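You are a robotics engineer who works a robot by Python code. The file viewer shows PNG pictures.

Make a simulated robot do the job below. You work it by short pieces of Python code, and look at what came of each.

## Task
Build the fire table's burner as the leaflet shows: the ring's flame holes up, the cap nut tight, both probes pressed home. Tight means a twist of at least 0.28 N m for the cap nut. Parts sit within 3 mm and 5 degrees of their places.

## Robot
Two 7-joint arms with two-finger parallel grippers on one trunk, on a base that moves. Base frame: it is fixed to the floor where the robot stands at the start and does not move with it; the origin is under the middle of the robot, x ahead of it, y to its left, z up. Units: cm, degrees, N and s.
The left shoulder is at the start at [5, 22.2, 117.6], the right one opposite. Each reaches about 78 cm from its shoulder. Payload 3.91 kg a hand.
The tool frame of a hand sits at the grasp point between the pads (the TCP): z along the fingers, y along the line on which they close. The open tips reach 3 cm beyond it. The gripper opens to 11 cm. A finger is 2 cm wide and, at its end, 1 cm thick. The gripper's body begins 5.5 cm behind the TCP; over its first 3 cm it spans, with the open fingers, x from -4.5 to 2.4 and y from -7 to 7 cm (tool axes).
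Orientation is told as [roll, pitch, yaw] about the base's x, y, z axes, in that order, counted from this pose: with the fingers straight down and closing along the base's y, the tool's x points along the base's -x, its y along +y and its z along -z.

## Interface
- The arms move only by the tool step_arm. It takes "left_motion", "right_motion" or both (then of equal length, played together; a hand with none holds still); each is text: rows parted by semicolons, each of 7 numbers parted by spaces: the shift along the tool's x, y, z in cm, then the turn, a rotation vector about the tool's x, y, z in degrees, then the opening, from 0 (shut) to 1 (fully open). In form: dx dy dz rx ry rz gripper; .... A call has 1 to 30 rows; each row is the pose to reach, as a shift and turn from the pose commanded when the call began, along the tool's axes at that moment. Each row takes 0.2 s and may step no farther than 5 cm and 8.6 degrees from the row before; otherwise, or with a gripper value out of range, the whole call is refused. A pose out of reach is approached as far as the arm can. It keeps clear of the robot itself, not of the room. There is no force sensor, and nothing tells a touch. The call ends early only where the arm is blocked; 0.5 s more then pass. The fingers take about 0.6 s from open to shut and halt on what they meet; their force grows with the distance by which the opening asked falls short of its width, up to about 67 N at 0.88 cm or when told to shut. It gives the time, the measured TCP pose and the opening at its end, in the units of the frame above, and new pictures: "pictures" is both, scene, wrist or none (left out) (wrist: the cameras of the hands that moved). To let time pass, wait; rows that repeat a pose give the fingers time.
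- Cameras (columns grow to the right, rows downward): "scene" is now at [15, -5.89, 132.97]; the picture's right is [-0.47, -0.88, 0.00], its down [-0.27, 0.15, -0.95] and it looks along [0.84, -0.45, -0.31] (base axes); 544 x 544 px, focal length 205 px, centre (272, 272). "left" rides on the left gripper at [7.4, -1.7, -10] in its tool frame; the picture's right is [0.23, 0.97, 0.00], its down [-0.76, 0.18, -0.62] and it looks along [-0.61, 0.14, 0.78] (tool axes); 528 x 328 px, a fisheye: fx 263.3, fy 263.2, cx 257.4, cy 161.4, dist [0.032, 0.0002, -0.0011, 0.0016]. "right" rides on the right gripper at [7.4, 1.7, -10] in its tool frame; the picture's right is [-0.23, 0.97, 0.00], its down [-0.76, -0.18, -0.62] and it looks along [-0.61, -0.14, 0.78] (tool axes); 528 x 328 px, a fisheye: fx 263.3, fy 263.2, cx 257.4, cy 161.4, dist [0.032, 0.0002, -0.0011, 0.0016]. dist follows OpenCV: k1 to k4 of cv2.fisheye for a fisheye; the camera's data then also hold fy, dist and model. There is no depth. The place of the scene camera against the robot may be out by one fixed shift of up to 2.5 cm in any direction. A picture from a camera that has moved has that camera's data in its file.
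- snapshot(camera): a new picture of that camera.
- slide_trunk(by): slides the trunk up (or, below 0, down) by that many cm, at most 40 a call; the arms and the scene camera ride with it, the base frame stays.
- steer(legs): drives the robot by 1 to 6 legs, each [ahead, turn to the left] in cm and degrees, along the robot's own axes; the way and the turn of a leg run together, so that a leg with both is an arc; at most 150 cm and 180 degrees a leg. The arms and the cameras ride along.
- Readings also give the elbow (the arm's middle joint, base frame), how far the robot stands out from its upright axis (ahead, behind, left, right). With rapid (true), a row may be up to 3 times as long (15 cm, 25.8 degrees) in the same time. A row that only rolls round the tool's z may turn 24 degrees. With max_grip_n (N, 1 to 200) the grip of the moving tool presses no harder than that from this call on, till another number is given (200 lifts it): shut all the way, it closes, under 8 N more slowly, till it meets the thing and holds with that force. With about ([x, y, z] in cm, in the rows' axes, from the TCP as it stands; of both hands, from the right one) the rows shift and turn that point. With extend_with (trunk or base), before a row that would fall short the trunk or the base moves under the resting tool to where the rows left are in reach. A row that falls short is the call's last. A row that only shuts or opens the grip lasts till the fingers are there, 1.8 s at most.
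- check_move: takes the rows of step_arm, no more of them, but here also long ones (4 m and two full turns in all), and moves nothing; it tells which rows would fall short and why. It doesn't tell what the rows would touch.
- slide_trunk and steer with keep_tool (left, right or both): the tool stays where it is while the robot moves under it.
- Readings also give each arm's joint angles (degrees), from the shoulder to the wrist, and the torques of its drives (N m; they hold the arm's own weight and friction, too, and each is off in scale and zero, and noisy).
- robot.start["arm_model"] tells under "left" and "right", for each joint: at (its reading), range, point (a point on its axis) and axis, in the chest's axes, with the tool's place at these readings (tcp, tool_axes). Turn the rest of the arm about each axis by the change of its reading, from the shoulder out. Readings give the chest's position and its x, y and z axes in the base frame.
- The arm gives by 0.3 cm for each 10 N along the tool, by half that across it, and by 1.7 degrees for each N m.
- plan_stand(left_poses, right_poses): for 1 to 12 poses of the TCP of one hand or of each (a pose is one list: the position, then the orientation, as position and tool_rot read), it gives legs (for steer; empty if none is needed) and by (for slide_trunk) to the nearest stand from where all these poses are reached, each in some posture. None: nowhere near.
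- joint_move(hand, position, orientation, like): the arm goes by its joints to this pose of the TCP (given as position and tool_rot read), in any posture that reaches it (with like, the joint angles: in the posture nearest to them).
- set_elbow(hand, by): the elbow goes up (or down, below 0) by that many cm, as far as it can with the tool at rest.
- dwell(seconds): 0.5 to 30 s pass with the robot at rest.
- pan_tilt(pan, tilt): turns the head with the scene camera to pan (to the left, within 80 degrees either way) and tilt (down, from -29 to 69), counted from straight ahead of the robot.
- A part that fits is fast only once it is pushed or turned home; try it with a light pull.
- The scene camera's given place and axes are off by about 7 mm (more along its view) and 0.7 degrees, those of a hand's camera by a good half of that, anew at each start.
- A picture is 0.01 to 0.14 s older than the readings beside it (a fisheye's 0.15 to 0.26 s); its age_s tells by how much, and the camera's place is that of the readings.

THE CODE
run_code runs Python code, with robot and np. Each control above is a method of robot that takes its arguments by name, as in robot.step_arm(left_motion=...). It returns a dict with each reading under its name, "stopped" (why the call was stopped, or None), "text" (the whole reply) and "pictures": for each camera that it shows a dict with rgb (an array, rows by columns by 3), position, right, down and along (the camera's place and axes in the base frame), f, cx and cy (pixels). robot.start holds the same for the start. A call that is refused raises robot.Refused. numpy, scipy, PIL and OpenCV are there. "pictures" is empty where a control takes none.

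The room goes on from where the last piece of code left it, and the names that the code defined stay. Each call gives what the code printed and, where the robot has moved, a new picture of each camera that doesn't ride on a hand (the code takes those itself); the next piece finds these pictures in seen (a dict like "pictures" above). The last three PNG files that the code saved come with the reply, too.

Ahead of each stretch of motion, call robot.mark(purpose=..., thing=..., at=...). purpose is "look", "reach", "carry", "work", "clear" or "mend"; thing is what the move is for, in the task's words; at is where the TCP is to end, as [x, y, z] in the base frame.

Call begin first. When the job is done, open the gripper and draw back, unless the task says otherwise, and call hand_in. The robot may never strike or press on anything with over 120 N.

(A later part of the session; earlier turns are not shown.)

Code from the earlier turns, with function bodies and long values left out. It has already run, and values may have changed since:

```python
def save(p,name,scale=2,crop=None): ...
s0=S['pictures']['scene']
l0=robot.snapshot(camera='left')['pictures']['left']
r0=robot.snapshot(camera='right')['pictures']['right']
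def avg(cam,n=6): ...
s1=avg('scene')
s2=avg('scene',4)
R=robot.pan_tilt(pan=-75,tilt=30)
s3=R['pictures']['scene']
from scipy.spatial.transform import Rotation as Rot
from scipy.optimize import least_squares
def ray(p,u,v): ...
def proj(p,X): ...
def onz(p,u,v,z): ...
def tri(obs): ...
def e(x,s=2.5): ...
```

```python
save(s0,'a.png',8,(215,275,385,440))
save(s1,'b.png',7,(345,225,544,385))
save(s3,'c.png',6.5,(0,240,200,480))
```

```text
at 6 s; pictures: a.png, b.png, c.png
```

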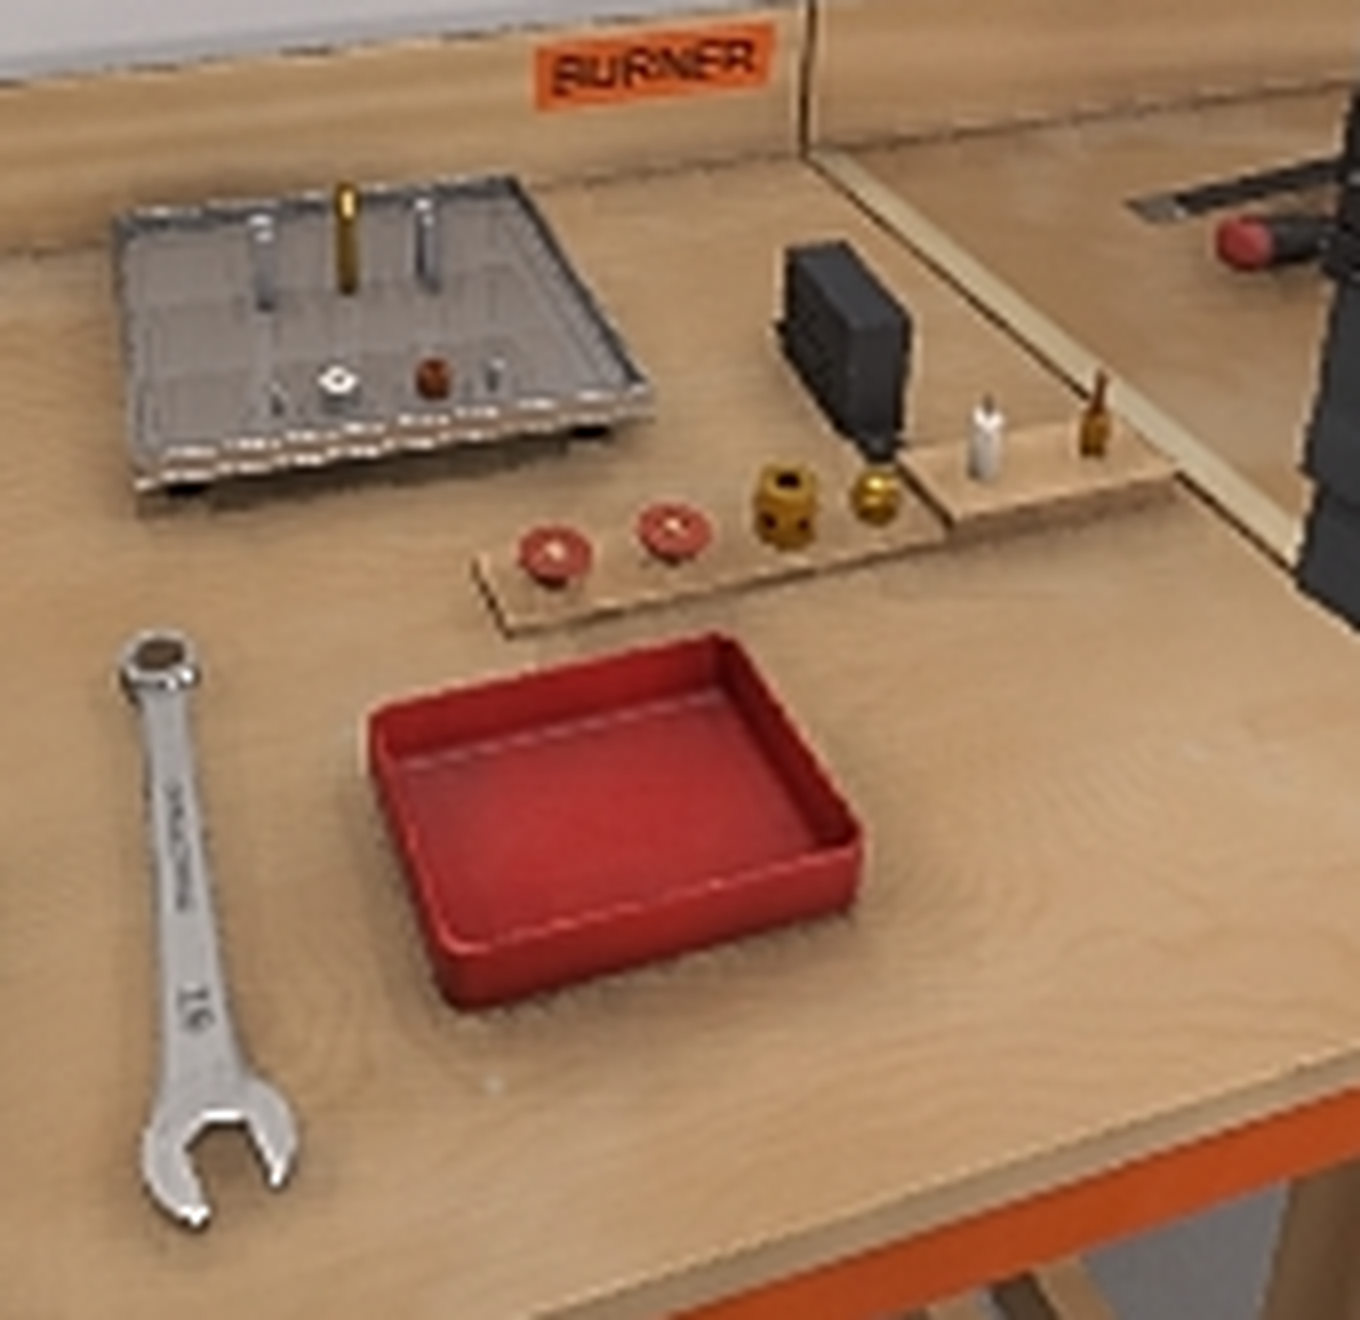

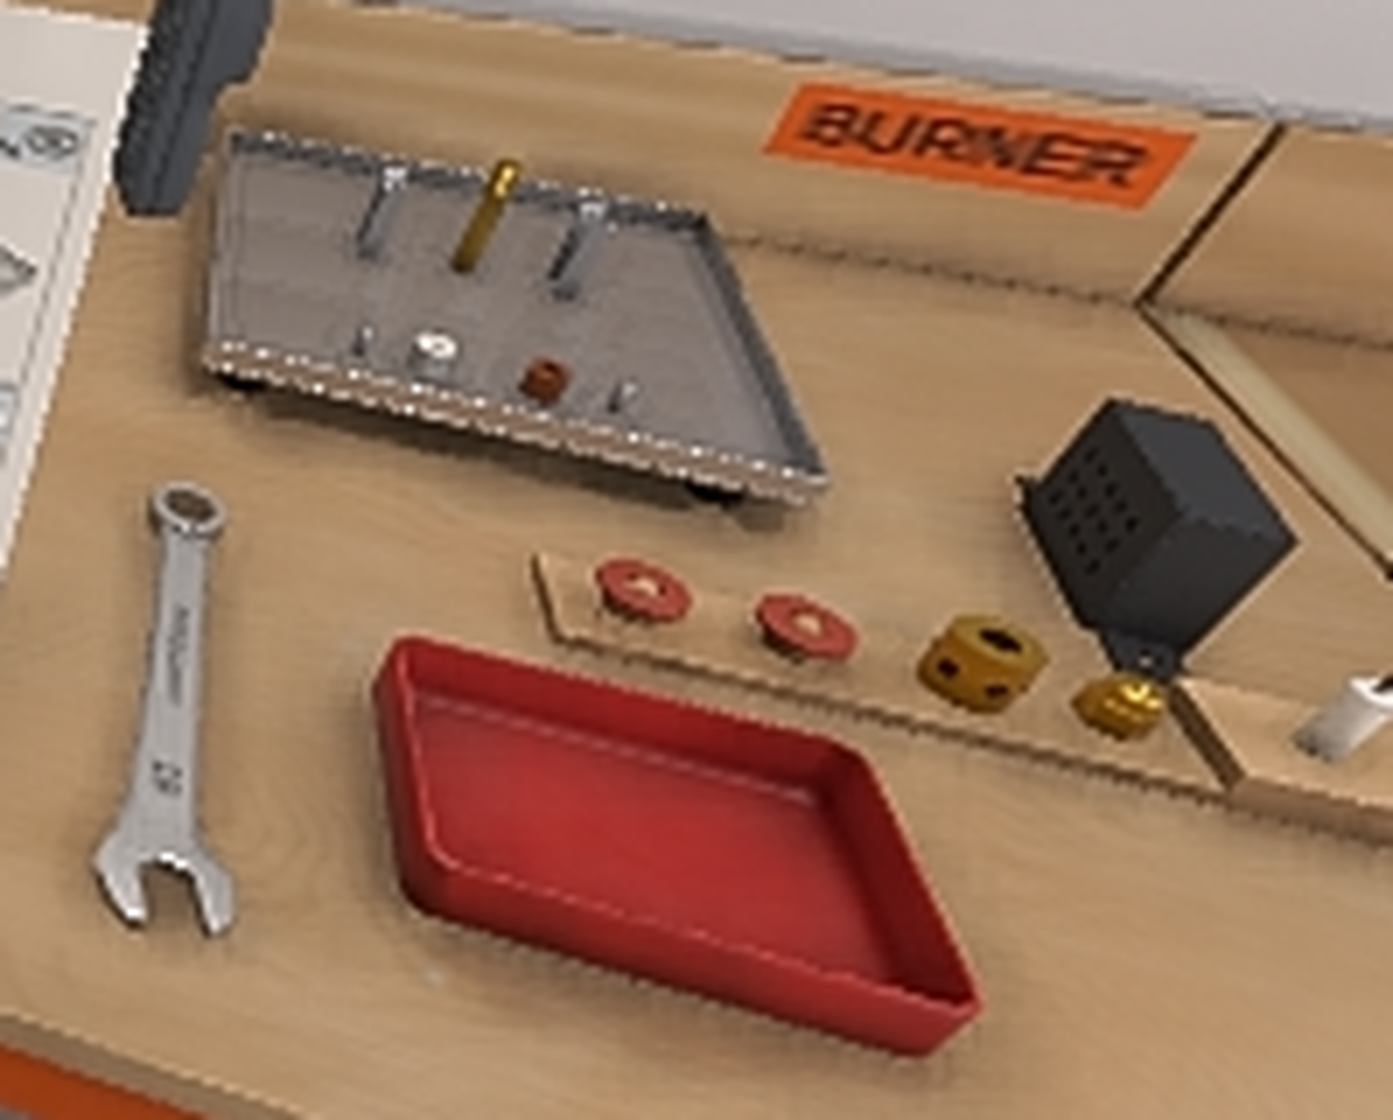

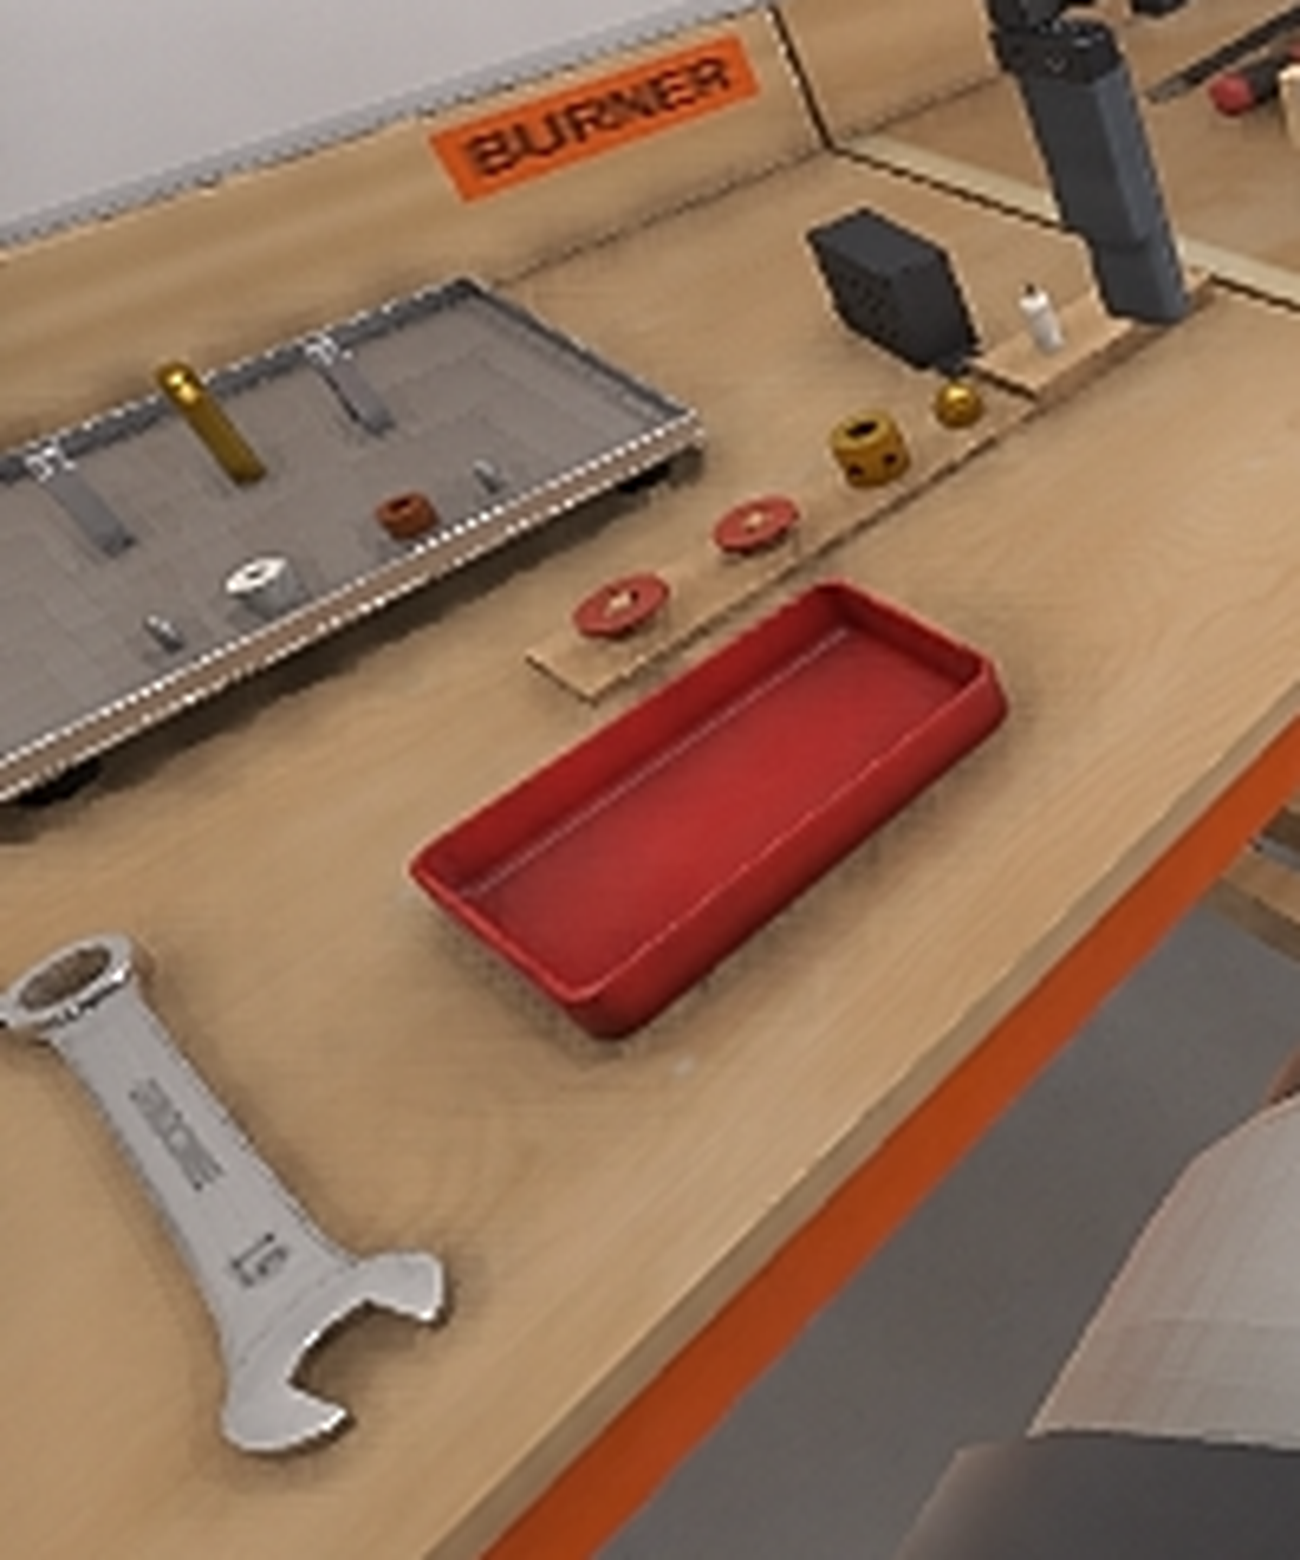

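```python
PICS={}; OBS=[]
def reg(name,p,cam,head=0.0):
    q=dict(p); q['cam']=cam; q['head']=head; PICS[name]=q
for n,p in [('s0',s0),('s1',s1),('s2',s2),('s3',s3)]: reg(n,p,'scene')
reg('l0',l0,'left'); reg('r0',r0,'right')
def ob(pic,name,x,y,s=1,o=(0,0),w=1.0):
    OBS.append((pic,name,o[0]+(x+0.5)/s-0.5,o[1]+(y+0.5)/s-0.5,w))
V={'s0':(8,(215,275)),'s1':(7,(345,225)),'s3':(6.5,(0,240)),'l0':(2.5,(0,0)),'r0':(2.5,(0,0))}
D={'wring':dict(s0=(160,654),s1=(190,506),s3=(66,977)),
'wjaw':dict(s0=(222,1118),s1=(166,860),s3=(333,1332),l0=(395,138),r0=(1043,287)),
'w1':dict(s0=(555,551),s1=(644,587),s3=(620,601),l0=(154,300)),
'w2':dict(s0=(674,526),s1=(809,624),s3=(756,519),l0=(105,281)),
'speck':dict(s0=(494,1083),s1=(436,975),s3=(683,1066),l0=(290,92)),
'mixer':dict(s0=(789,480),s1=(1000,640),s3=(861,428),l0=(52,273)),
'wsock':dict(s0=(338,379),s1=(437,345),s3=(256,577)),
'bsock':dict(s0=(434,366),s1=(549,369),s3=(402,503)),
'studb':dict(s0=(348,288),s1=(463,264),s3=(249,473)),
'lab1':dict(s0=(535,48),s1=(803,84),s3=(429,139)),
'lab2':dict(s0=(772,83),s1=(1141,209),s3=(760,92)),
'tbj':dict(s0=(803,152),s1=(1140,303),s3=(830,148)),
'bc1':dict(s0=(507,632),s1=(560,637),s3=(590,697),l0=(192,278)),
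}
for n,d in D.items():
    for k,(x,y) in d.items(): ob(k,n,x,y,*V[k])
ob('s0','leafc',722,672,3.5,(0,260));ob('s1','leafc',830,888,2.5);ob('l0','leafc',529,107,2.5);ob('r0','leafc',1146,228,2.5)
ob('s0','leaft',697,148,3.5,(0,260));ob('s1','leaft',913,570,2.5);ob('r0','leaft',1249,662,2.5)
ob('s3','tfj',603,757,2.5);ob('r0','tfj',315,200,2.5);ob('s0','tfj',640,803,5,(300,230))
ob('s1','tfl',443,779,2.5);ob('s2','tfl',1025,876,2.5);ob('l0','tfl',1038,330,2.5)
ob('s1','leafl',483,757,2.5);ob('s2','leafl',1085,893,2.5);ob('l0','leafl',992,360,2.5)
CAL={'scene':np.zeros(9),'left':np.zeros(6),'right':np.zeros(6)}
def corr(p,cal=None):
    cal=cal or CAL; c=cal[p['cam']]; q=dict(p)
    R=np.stack([p['right'],p['down'],p['along']],1)
    U,_,Vt=np.linalg.svd(R); R=U@Vt
    q['position']=np.array(p['position'])+R@c[:3]
    if p['cam']=='scene': q['position']=q['position']+Rot.from_euler('z',p['head'],degrees=True).apply(c[6:9])
    R2=R@Rot.from_rotvec(c[3:6],degrees=True).as_matrix()
    q['right'],q['down'],q['along']=R2.T
    return q
def BA(OBS,extra=None,verbose=True):
    names=sorted({o[1] for o in OBS}); ix={n:i for i,n in enumerate(names)}
    X0=np.array([tri([(corr(PICS[o[0]]),o[2],o[3]) for o in OBS if o[1]==n])[0] for n in names])
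    def unpack(x): return {'scene':x[:9],'left':x[9:15],'right':x[15:21]},x[21:].reshape(-1,3)
    sig=np.r_[[.5,.5,.9],[.5]*3,[1.3]*3,[.3]*3,[.3]*3,[.3]*3,[.3]*3]
    def f(x):
        cal,X=unpack(x); C={k:corr(PICS[k],cal) for k in {o[0] for o in OBS}}
        r=[(proj(C[o[0]],X[ix[o[1]]])-o[2:4])*o[4]/0.5 for o in OBS]
        r=np.r_[np.concatenate(r),x[:21]/sig]
        if extra: r=np.r_[r,extra({n:X[ix[n]] for n in names},cal)]
        return r
    s=least_squares(f,np.r_[CAL['scene'],CAL['left'],CAL['right'],X0.ravel()],loss='soft_l1')
    cal,X=unpack(s.x)
    if verbose:
        for i,o in enumerate(OBS):
            r=s.fun[2*i:2*i+2]*0.5/o[4]
            if np.hypot(*r)>1.2: print('res',o[:2],r)
        print('rms',np.sqrt(np.mean(s.fun[:2*len(OBS)]**2))*0.5)
    return cal,{n:X[ix[n]] for n in names}
def ex(P,cal): return np.array([P[n][2]-P['speck'][2] for n in ['tbj','tfj','tfl']])/0.2
cal,P=BA(OBS,ex)
print(cal)
for n in P: print(n,P[n])
```

```text
rms 0.23775671785633923
{'scene': array([ 0.247, -0.122, -0.519, -0.378,  0.053, -0.104, -1.505,  0.235, -0.253]), 'left': array([ 0.086, -0.156, -0.194,  0.105, -0.012,  0.197]), 'right': array([ 0.019,  0.271,  0.257, -0.17 ,  0.096,  0.058])}
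bc1 [ 60.995 -33.822  85.928]
bsock [ 76.928 -38.591  88.345]
lab1 [ 97.726 -56.795  95.063]
lab2 [ 94.295 -73.368  90.812]
leafc [43.69  -7.087 85.471]
leafl [54.196 33.446 85.862]
leaft [ 58.26  -10.752 111.591]
mixer [ 61.017 -48.231  88.44 ]
speck [ 44.872 -24.088  85.121]
studb [ 87.753 -38.774  87.458]
tbj [ 94.064 -76.426  85.13 ]
tfj [ 30.406 -62.837  85.096]
tfl [50.634 36.986 85.097]
w1 [ 62.748 -37.12   87.507]
w2 [ 61.724 -42.601  87.43 ]
wjaw [ 47.2   -16.015  85.722]
wring [ 66.135 -20.547  86.248]
wsock [ 77.264 -33.497  88.801]
at 6 s; pictures: none, as the robot has not moved
```

```python
CAL.update(cal)
TH=-11.4
def uv(X): 
    c,s=np.cos(np.radians(TH)),np.sin(np.radians(TH)); X=np.asarray(X,float)
    return np.array([c*X[0]+s*X[1],-s*X[0]+c*X[1],*X[2:]])
def xy(X):
    c,s=np.cos(np.radians(TH)),np.sin(np.radians(TH)); X=np.asarray(X,float)
    return np.array([c*X[0]-s*X[1],s*X[0]+c*X[1],*X[2:]])
for n in P: print(n,uv(P[n]))
c0,c1,c2,c3=[corr(PICS[k]) for k in ['s0','s1','s2','s3']]
print('wb corner',[uv(onz(c2,e(347),e(703),z)) for z in (85,90,95)], [uv(onz(c2,e(0),e(1130),z)) for z in (85,90,95)])
print('wb foot right',uv(onz(c3,e(1185),e(1250),0)),uv(onz(c3,e(1215),e(1130),20)))
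print('table legs',uv(onz(c1,e(572),e(1052),0)),uv(onz(c1,e(1065),e(1295),0)),uv(onz(c1,e(1125),e(1335),0)))
print('wheel',uv(onz(c1,e(580),e(1325),15)),onz(c1,e(580),e(1325),15))
for nm,(x,y) in dict(nut=(877,505),wp=(985,478),bp=(1094,455),hood1=(880,445),hood2=(785,335)).items():
    print(nm,uv(onz(c0,215+e(x,8),275+e(y,8),86)))
poses=[[87.8,-38.8,95,0,0,TH],[87.8,-38.8,102,0,0,TH],[62.7,-37,90,0,0,TH],[58,-67,90,0,0,TH],[77,-33.5,92,0,0,TH]]
for kw in [dict(right_poses=poses),dict(left_poses=poses),dict(left_poses=poses[:2],right_poses=poses)]:
    try:
        r=robot.plan_stand(**kw); print(r['text'] if r else r)
    except Exception as ex_: print(ex_)
```

```text
bc1 [ 66.477 -21.098  85.928]
bsock [ 83.038 -22.624  88.345]
lab1 [107.024 -36.358  95.063]
lab2 [106.936 -53.282  90.812]
leafc [44.228  1.689 85.471]
leafl [46.516 43.498 85.862]
leaft [ 59.236   0.976 111.591]
mixer [ 69.347 -35.219  88.44 ]
speck [ 48.747 -14.743  85.121]
studb [ 93.686 -20.664  87.458]
tbj [107.314 -56.326  85.13 ]
tfj [ 42.226 -55.587  85.096]
tfl [42.324 46.264 85.097]
w1 [ 68.847 -23.985  87.507]
w2 [ 68.926 -29.56   87.43 ]
wjaw [49.434 -6.37  85.722]
wring [68.891 -7.07  86.248]
wsock [ 82.361 -17.564  88.801]
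wb corner [array([-46.466,  85.831,  85.   ]), array([-40.996,  77.751,  90.   ]), array([-35.525,  69.67 ,  95.   ])] [array([-43.331,  30.296,  85.   ]), array([-38.204,  28.311,  90.   ]), array([-33.077,  26.326,  95.   ])]
wb foot right [-59.647 -72.868   0.   ] [-58.393 -83.356  20.   ]
table legs [45.298 42.292  0.   ] [ 45.35  -50.106   0.   ] [ 44.146 -58.02    0.   ]
wheel [13.735 19.749 15.   ] [17.368 16.645 15.   ]
nut [ 69.525 -39.975  86.   ]
wp [ 69.888 -45.947  86.   ]
bp [ 69.976 -52.074  86.   ]
hood1 [ 73.671 -42.567  86.   ]
hood2 [ 84.273 -42.93   86.   ]
legs: [[0.0, -63.4], [33.54, 0.0], [0.0, 123.4]]
by: 0.0
legs: [[0.0, -63.4], [33.54, 0.0], [0.0, -26.6]]
by: 0.0
legs: None
by: None
at 6 s; pictures: scene
```

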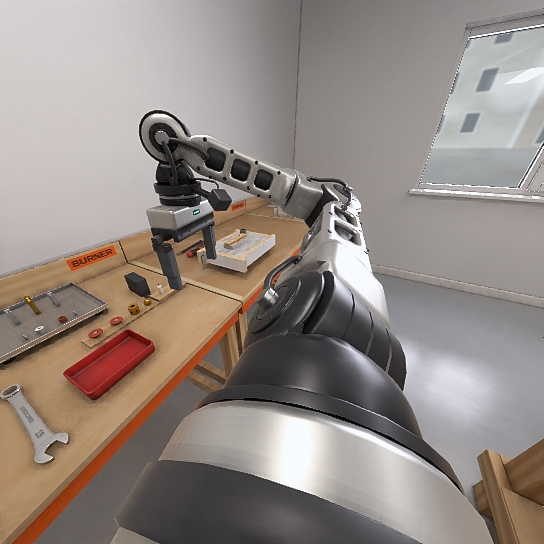

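```python
robot.mark(purpose='look',thing='floor under the bench',at=robot.start['right_position'])
R=robot.pan_tilt(pan=-15,tilt=69)
s4=R['pictures']['scene']; reg('s4',s4,'scene')
save(s4,'s4.png',2.5)
for pos in [[93.7,-20.7,95],[98,-20.7,95],[103,-20.7,95],[108,-20.7,95],[85,12,90],[90,20,90]]:
  for h in ['right','left']:
    r=robot.plan_stand(**{h+'_poses':[list(xy(pos))+[0,0,TH]]})
    L=r['legs']
    if L:
        x=np.zeros(2);hd=0
        for a,t in L:
            x=x+a*np.array([np.cos(np.radians(hd)),np.sin(np.radians(hd))]); hd+=t
        print(pos,h,x,uv(x),hd,r['by'])
    else: print(pos,h,L)
```

```text
[93.7, -20.7, 95] right [ 15.018 -29.99 ] [ 20.649 -26.43 ] 60.00000000000001 0.0
[93.7, -20.7, 95] left [ 15.018 -29.99 ] [ 20.649 -26.43 ] -90.0 0.0
[98, -20.7, 95] right [ 15.018 -29.99 ] [ 20.649 -26.43 ] 60.00000000000001 0.0
[98, -20.7, 95] left [ 15.018 -29.99 ] [ 20.649 -26.43 ] -90.0 0.0
[103, -20.7, 95] right None
[103, -20.7, 95] left None
[108, -20.7, 95] right None
[108, -20.7, 95] left None
[85, 12, 90] right [22.507  7.487] [20.583 11.788] 30.0 -10.0
[85, 12, 90] left [22.5  0. ] [22.056  4.447] -60.0 0.0
[90, 20, 90] right [22.507  7.487] [20.583 11.788] 60.0 -10.0
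[90, 20, 90] left [22.5  0. ] [22.056  4.447] -60.0 -10.0
at 8 s; pictures: scene, s4.png
```

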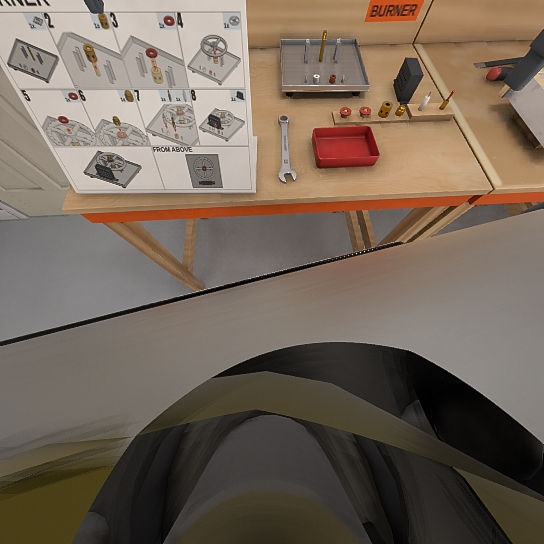

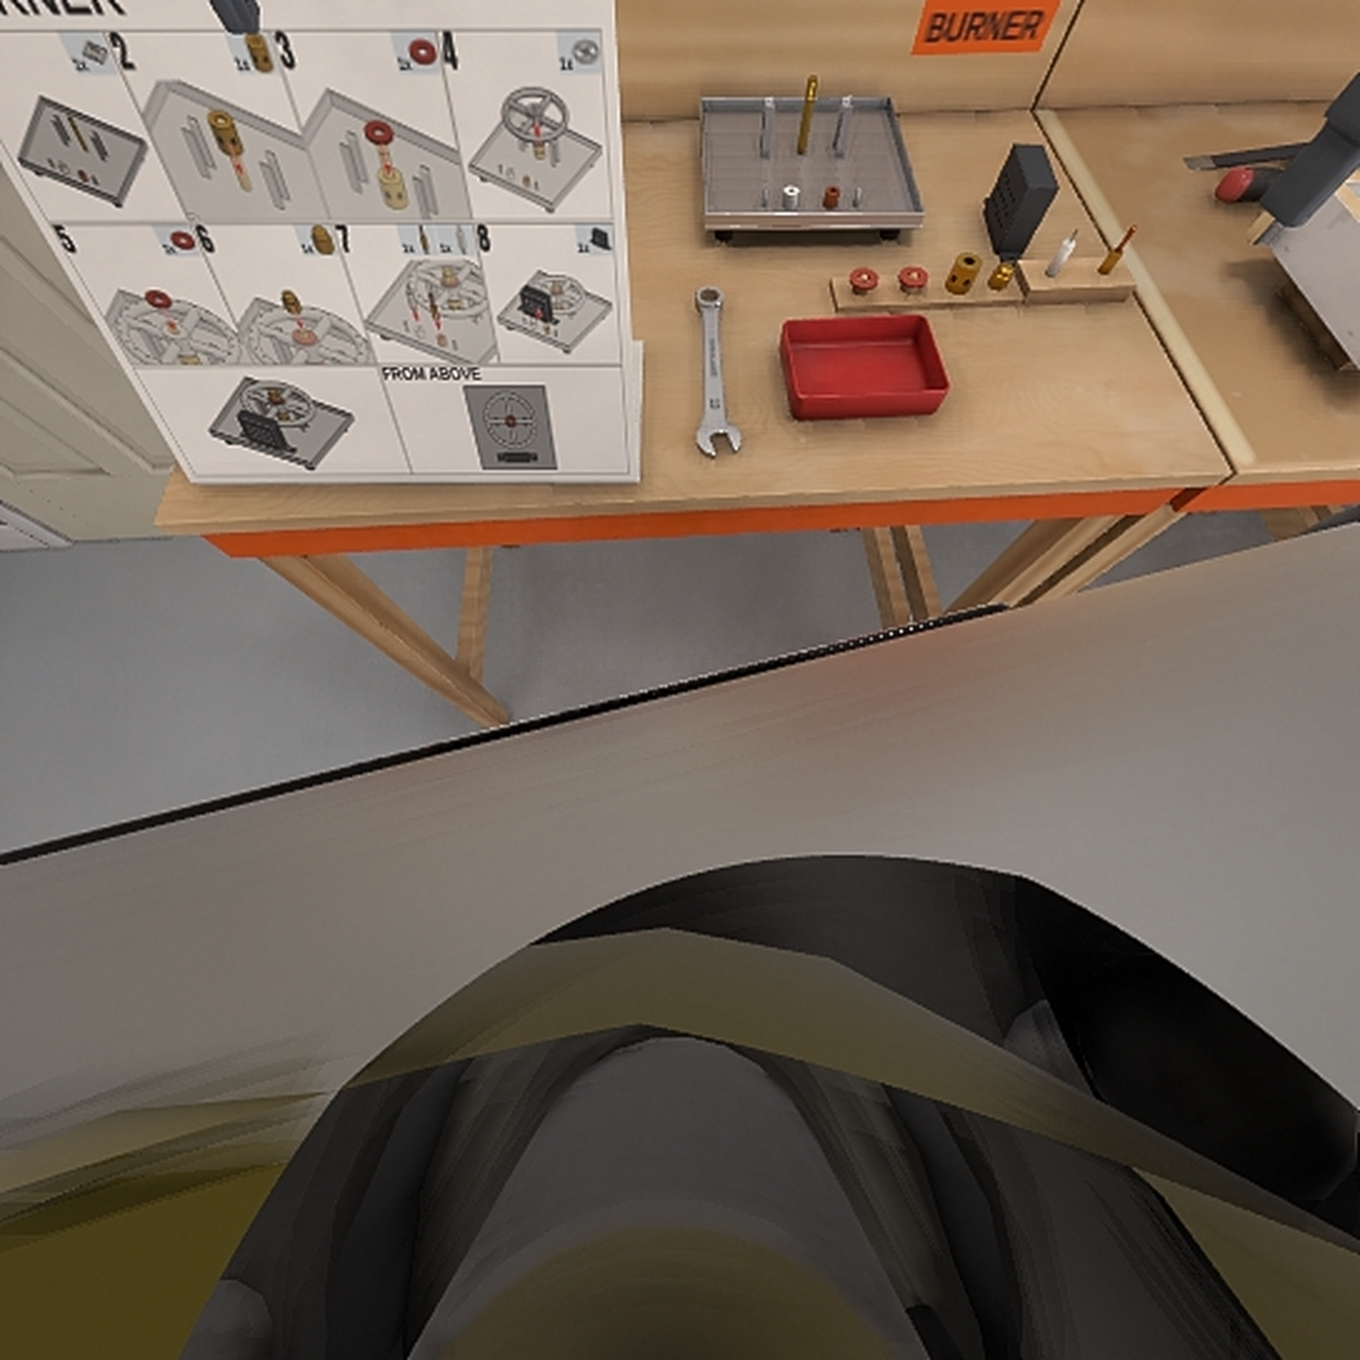

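```python
s4=avg('scene',6); reg('s4',s4,'scene')
save(s4,'a.png',8.5,(0,5,160,195))
save(s4,'b.png',8.5,(120,5,260,195))
save(s4,'c.png',7.5,(270,20,465,130))
```

```text
at 8 s; pictures: a.png, b.png, c.png
```

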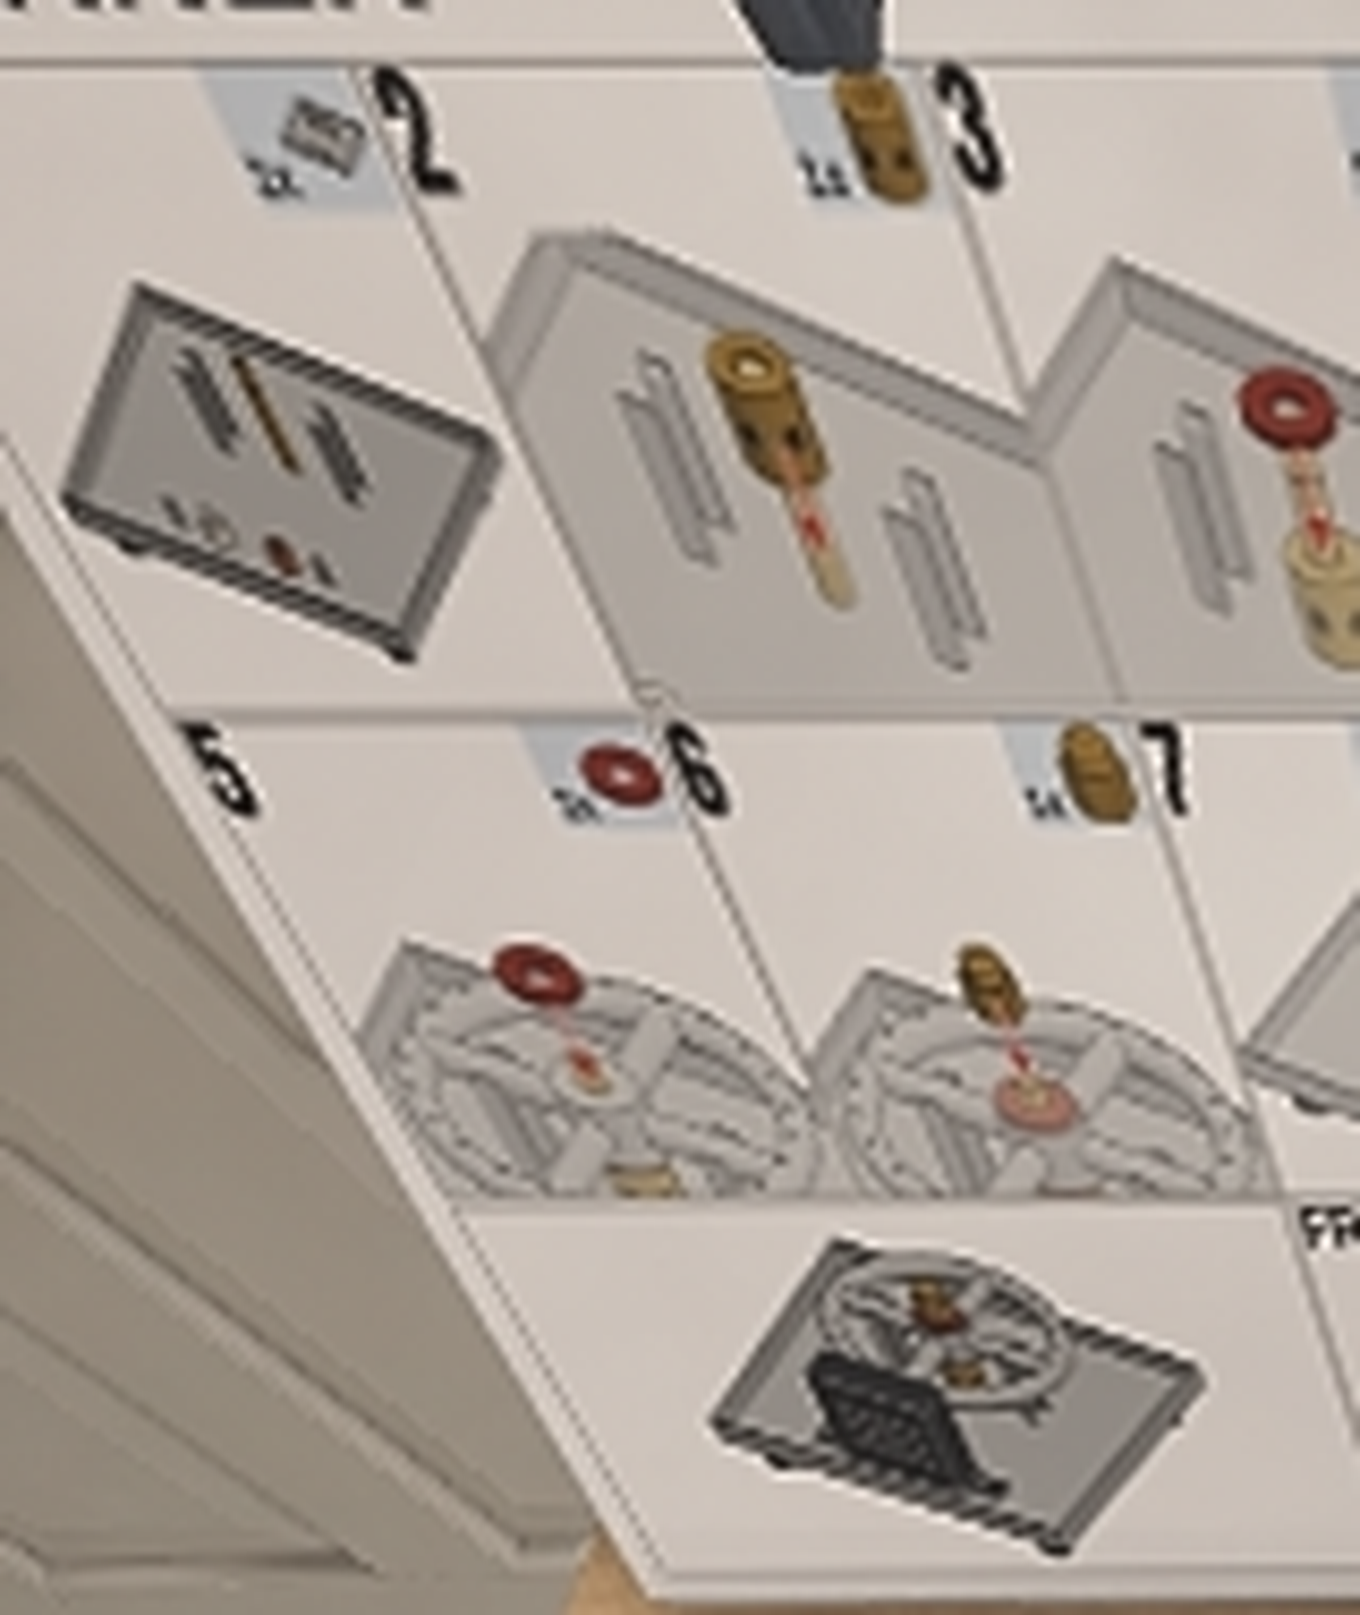

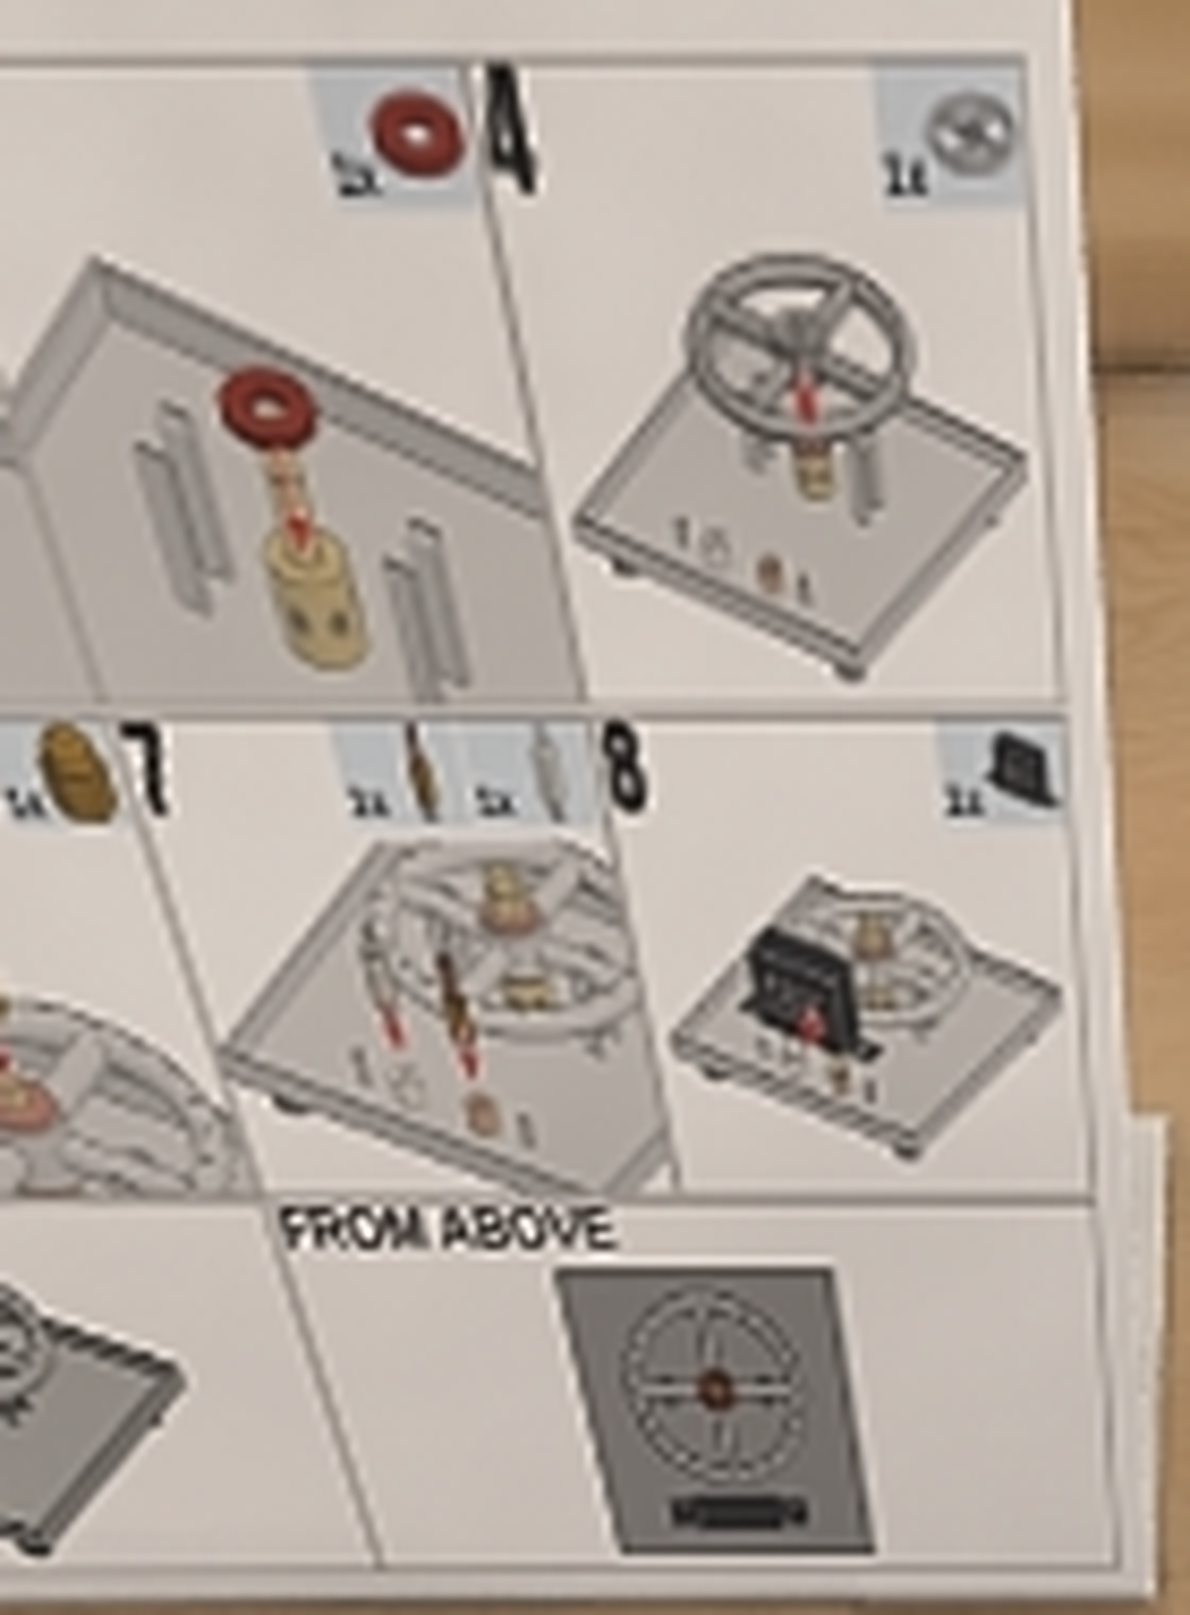

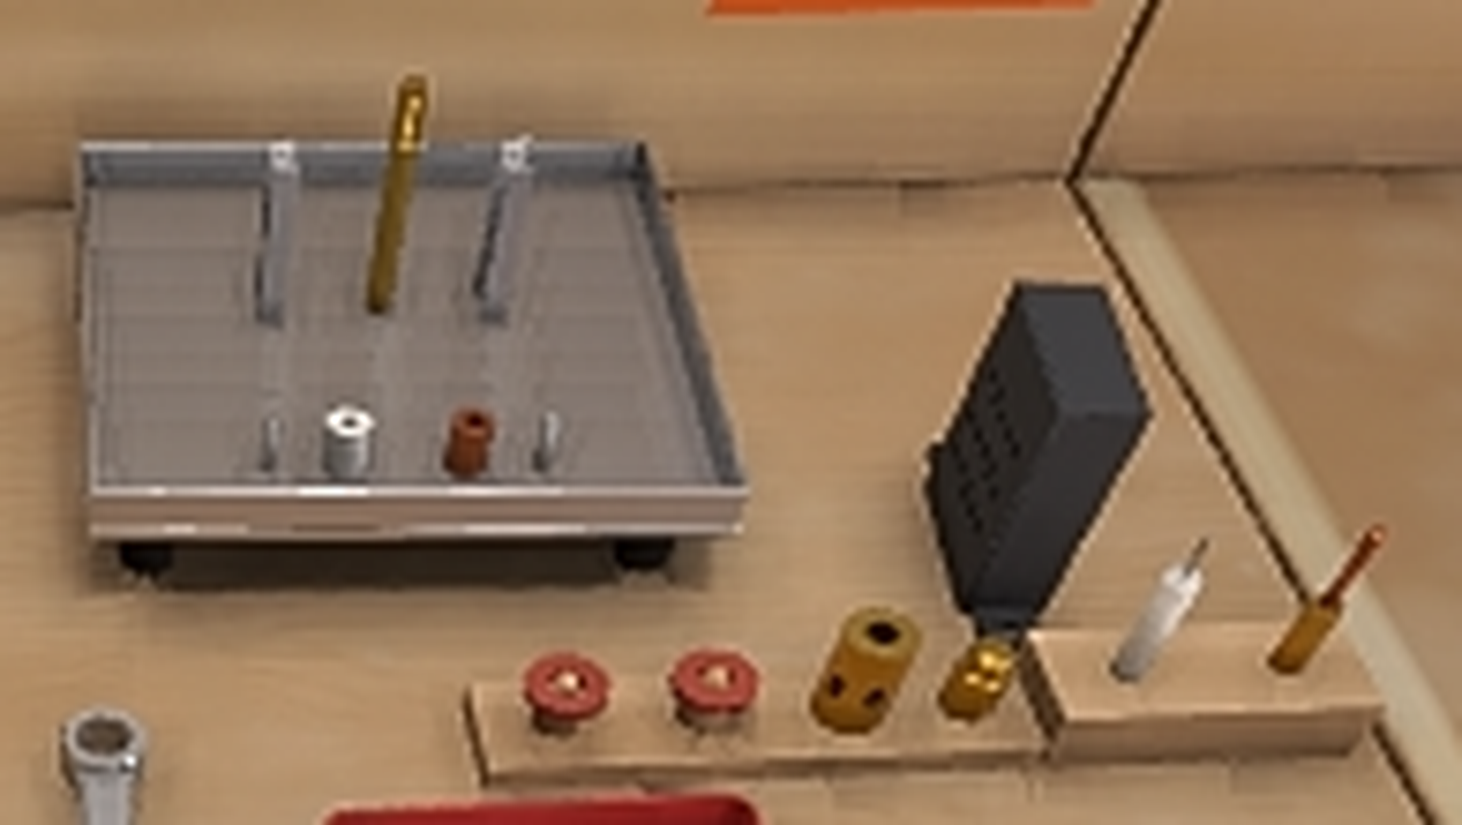

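```python
import time
t0=time.time()
st=set()
for v in [-35,-25,-15,-5,5]:
  for u in [96,99,101]:
    r=robot.plan_stand(right_poses=[list(xy([u,v,92]))+[0,0,TH]])
    L=r['legs']
    if L:
        x=np.zeros(2);hd=0
        for a,t in L:
            x=x+a*np.array([np.cos(np.radians(hd)),np.sin(np.radians(hd))]); hd+=t
        print(u,v,x,uv(x),round(hd-TH),r['by'])
    else: print(u,v,L)
print(time.time()-t0)
```

```text
96 -35 [ 15.018 -29.99 ] [ 20.649 -26.43 ] 71 0.0
99 -35 None
101 -35 None
96 -25 [ 15.018 -29.99 ] [ 20.649 -26.43 ] 71 0.0
99 -25 None
101 -25 None
96 -15 [22.507 -7.487] [23.543 -2.891] 71 -20.0
99 -15 [22.507 -7.487] [23.543 -2.891] 71 -20.0
101 -15 None
96 -5 [22.5  0. ] [22.056  4.447] 71 0.0
99 -5 [22.5  0. ] [22.056  4.447] 71 0.0
101 -5 None
96 5 [22.5  0. ] [22.056  4.447] 71 0.0
99 5 [22.5  0. ] [22.056  4.447] 71 0.0
101 5 [89.992 60.018] [76.354 76.621] 11 0.0
4.392656564712524
at 8 s; pictures: scene
```

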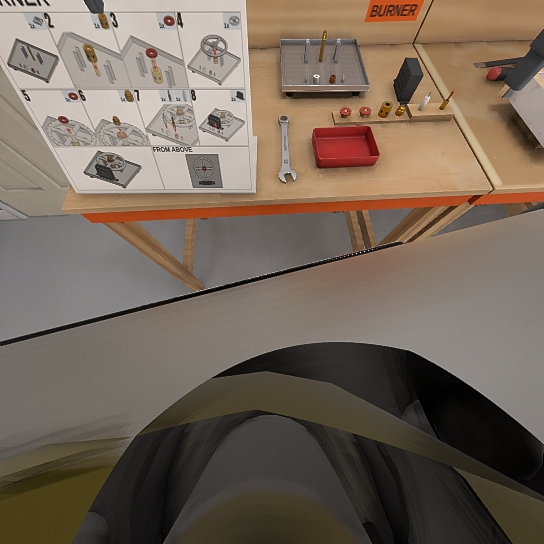

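```python
AM=robot.start['arm_model']
R0=np.diag([-1.,1.,-1.])
def Rm(rpy): return Rot.from_euler('xyz',rpy,degrees=True).as_matrix()@R0
def rpy(R): return Rot.from_matrix(R@R0.T).as_euler('xyz',degrees=True)
def fk(h,q):
    m=AM[h]; R=np.eye(3); t=np.zeros(3); pts=[]; axs=[]
    for i in range(7):
        p=np.array(m['point'][i]); a=np.array(m['axis'][i]); a=a/np.linalg.norm(a)
        pts.append(R@p+t); axs.append(R@a)
        Ri=Rot.from_rotvec(a*np.radians(q[i]-m['at'][i])).as_matrix()
        t=R@(p-Ri@p)+t; R=R@Ri
    return R@np.array(m['tcp'])+t,R@np.array(m['tool_axes']).T,np.array(pts),np.array(axs)
def ik(h,pos,R,q0,w=0.002):
    rg=np.array(AM[h]['range'])
    def f(q):
        p,Rr,_,_=fk(h,q)
        return np.r_[p-pos,Rot.from_matrix(Rr@R.T).as_rotvec()*20,(q-q0)*w]
    s=least_squares(f,np.clip(q0,rg[:,0]+2.1,rg[:,1]-2.1),bounds=(rg[:,0]+2,rg[:,1]-2))
    return s.x,np.linalg.norm(s.fun[:6])
q0=np.array(AM['right']['at'])
def test(stand,targets,h='right',q0=q0):
    u,v,hd,z=stand; Rz=Rot.from_euler('z',hd,degrees=True).as_matrix()
    for n,(p,yaw) in targets.items():
        q,er=ik(h,Rz.T@(np.array(p)-[u,v,z]),Rz.T@Rm([0,0,yaw]),q0)
        el=Rz@fk(h,q)[2][3]+[u,v,z]
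        print(' ',n,q.round(0),round(er,2),el.round(0))
T={'mixer':([69.3,-35.2,90],0),'studhi':([93.7,-20.7,103],0),'studlo':([93.7,-20.7,92],0),'probe':([70,-52,93],0),'sock':([82.5,-18,94],0),'ring':([85,10,89],0)}
for s in [(22,-16,40,117.6),(22,-16,55,117.6),(22,-12,55,117.6),(22,-16,70,117.6)]:
    print(s); test(s,T)
```

```text
(22, -16, 40, 117.6)
  mixer [  31.  111.  -64.  124.  -92.   54. -122.] 0.0 [ 55. -54. 126.]
  studhi [  75.   51.  -46.   51. -119.  108. -148.] 0.0 [ 69. -34. 114.]
  studlo [  62.   50.  -45.   50. -118.   95. -148.] 0.0 [ 68. -35. 109.]
  probe [  52.  127.  -88.  108.  -76.   56. -163.] 0.0 [ 46. -57. 128.]
  sock [  46.   60.  -37.   90. -111.  102. -122.] 0.0 [ 66. -41. 108.]
  ring [  79.    2.  -62.    8. -119.   80. -135.] 1.51 [ 62. -10. 113.]
(22, -16, 55, 117.6)
  mixer [  48.  131.  -95.  127.  -90.   45. -130.] 0.0 [ 55. -49. 129.]
  studhi [  49.   78.  -27.   67. -106.  107. -143.] 0.0 [ 70. -36. 114.]
  studlo [  32.   78.  -30.   66. -101.   88. -142.] 0.0 [ 70. -37. 112.]
  probe [  63.  145. -105.  106.  -76.   56. -170.] 0.82 [ 46. -53. 128.]
  sock [  26.   97.  -41.  101.  -86.   75. -118.] 0.0 [ 68. -41. 121.]
  ring [  64.   34.  -50.   47. -122.   93. -120.] 0.0 [ 69. -14. 108.]
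(22, -12, 55, 117.6)
  mixer [  55.  136. -101.  124.  -87.   47. -141.] 0.0 [ 52. -47. 129.]
  studhi [  38.   86.  -24.   68.  -99.  102. -146.] 0.0 [ 69. -35. 116.]
  studlo [  24.   85.  -30.   67.  -92.   82. -146.] 0.0 [ 69. -35. 115.]
  probe [  67.  145. -106.  101.  -80.   60. -170.] 2.41 [ 46. -49. 126.]
  sock [  30.  105.  -51.  102.  -81.   68. -124.] 0.0 [ 66. -39. 124.]
  ring [  58.   42.  -46.   60. -121.   95. -118.] 0.0 [ 70. -15. 107.]
(22, -16, 70, 117.6)
  mixer [  42.  145. -114.  125.  -74.   28. -149.] 0.0 [ 56. -41. 134.]
  studhi [  46.  113.  -62.   73.  -71.   82. -147.] 0.0 [ 69. -35. 125.]
  studlo [  34.  108.  -72.   73.  -62.   62. -150.] 0.0 [ 71. -32. 124.]
  probe [  42.  145. -126.  105.  -63.   28. -170.] 5.12 [ 56. -41. 134.]
  sock [  43.  122.  -77.  107.  -74.   57. -127.] 0.0 [ 66. -36. 128.]
  ring [  44.   60.  -36.   69. -114.   93. -112.] 0.0 [ 72. -16. 107.]
at 8 s; pictures: none, as the robot has not moved
```

```python
tg=xy([22,-19]); d=tg-np.array([-0.12,-0.11]); a=np.degrees(np.arctan2(d[1],d[0]))
robot.mark(purpose='reach',thing='brass mixer',at=[float(x) for x in xy([71.5,-27.5,112.8])])
robot.pan_tilt(pan=-35,tilt=40)
R=robot.steer(legs=[[0,a+0.2],[float(np.hypot(*d)),0],[0,45+TH-a]])
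print(R['text'])
ST=R
s5=avg('scene',4); reg('s5',s5,'scene',R['robot x, y, heading'][2])
r1=avg('right',4); reg('r1',r1,'right')
l1=avg('left',4); reg('l1',l1,'left')
save(s5,'a.png',2.5); save(r1,'b.png',2.5); save(l1,'c.png',2.5)
```

```text
clock: 17.0
left_position: [52.59, -0.78, 118.21]
left_tool_rot: [0.0, 0.1, 32.6]
left_opening: 11.01
left_joint angles: [122.6, 11.8, -94.7, 83.6, 121.4, -95.7, 72.1]
left_joint torques: [11.39, 1.45, 4.21, -2.7, 0.12, -0.15, 0.01]
left_elbow: [29.65, 16.01, 133.55]
right_position: [64.92, -41.2, 112.79]
right_tool_rot: [-0.1, -0.1, 32.5]
right_opening: 11.01
right_joint angles: [42.1, 95.2, -14.9, 117.8, -72.9, 112.0, -151.4]
right_joint torques: [5.09, 6.93, 4.1, -1.45, 0.13, -0.01, -0.02]
right_elbow: [50.7, -63.2, 120.79]
trunk travel left (down, up): [-41.8, 6.5]
robot x, y, heading: [18.37, -22.43, 32.6]
stands out: [44.9, 29.3, 32.3, 58.2]
chest position: [18.27, -22.39, 117.6]
chest axes: [[0.8433, 0.5374, -0.0001], [-0.5374, 0.8433, 0.0], [0.0001, 0.0, 1.0]]
head pan, tilt: [-35.0, 40.0]
at 17 s; pictures: scene, a.png, b.png, c.png
```

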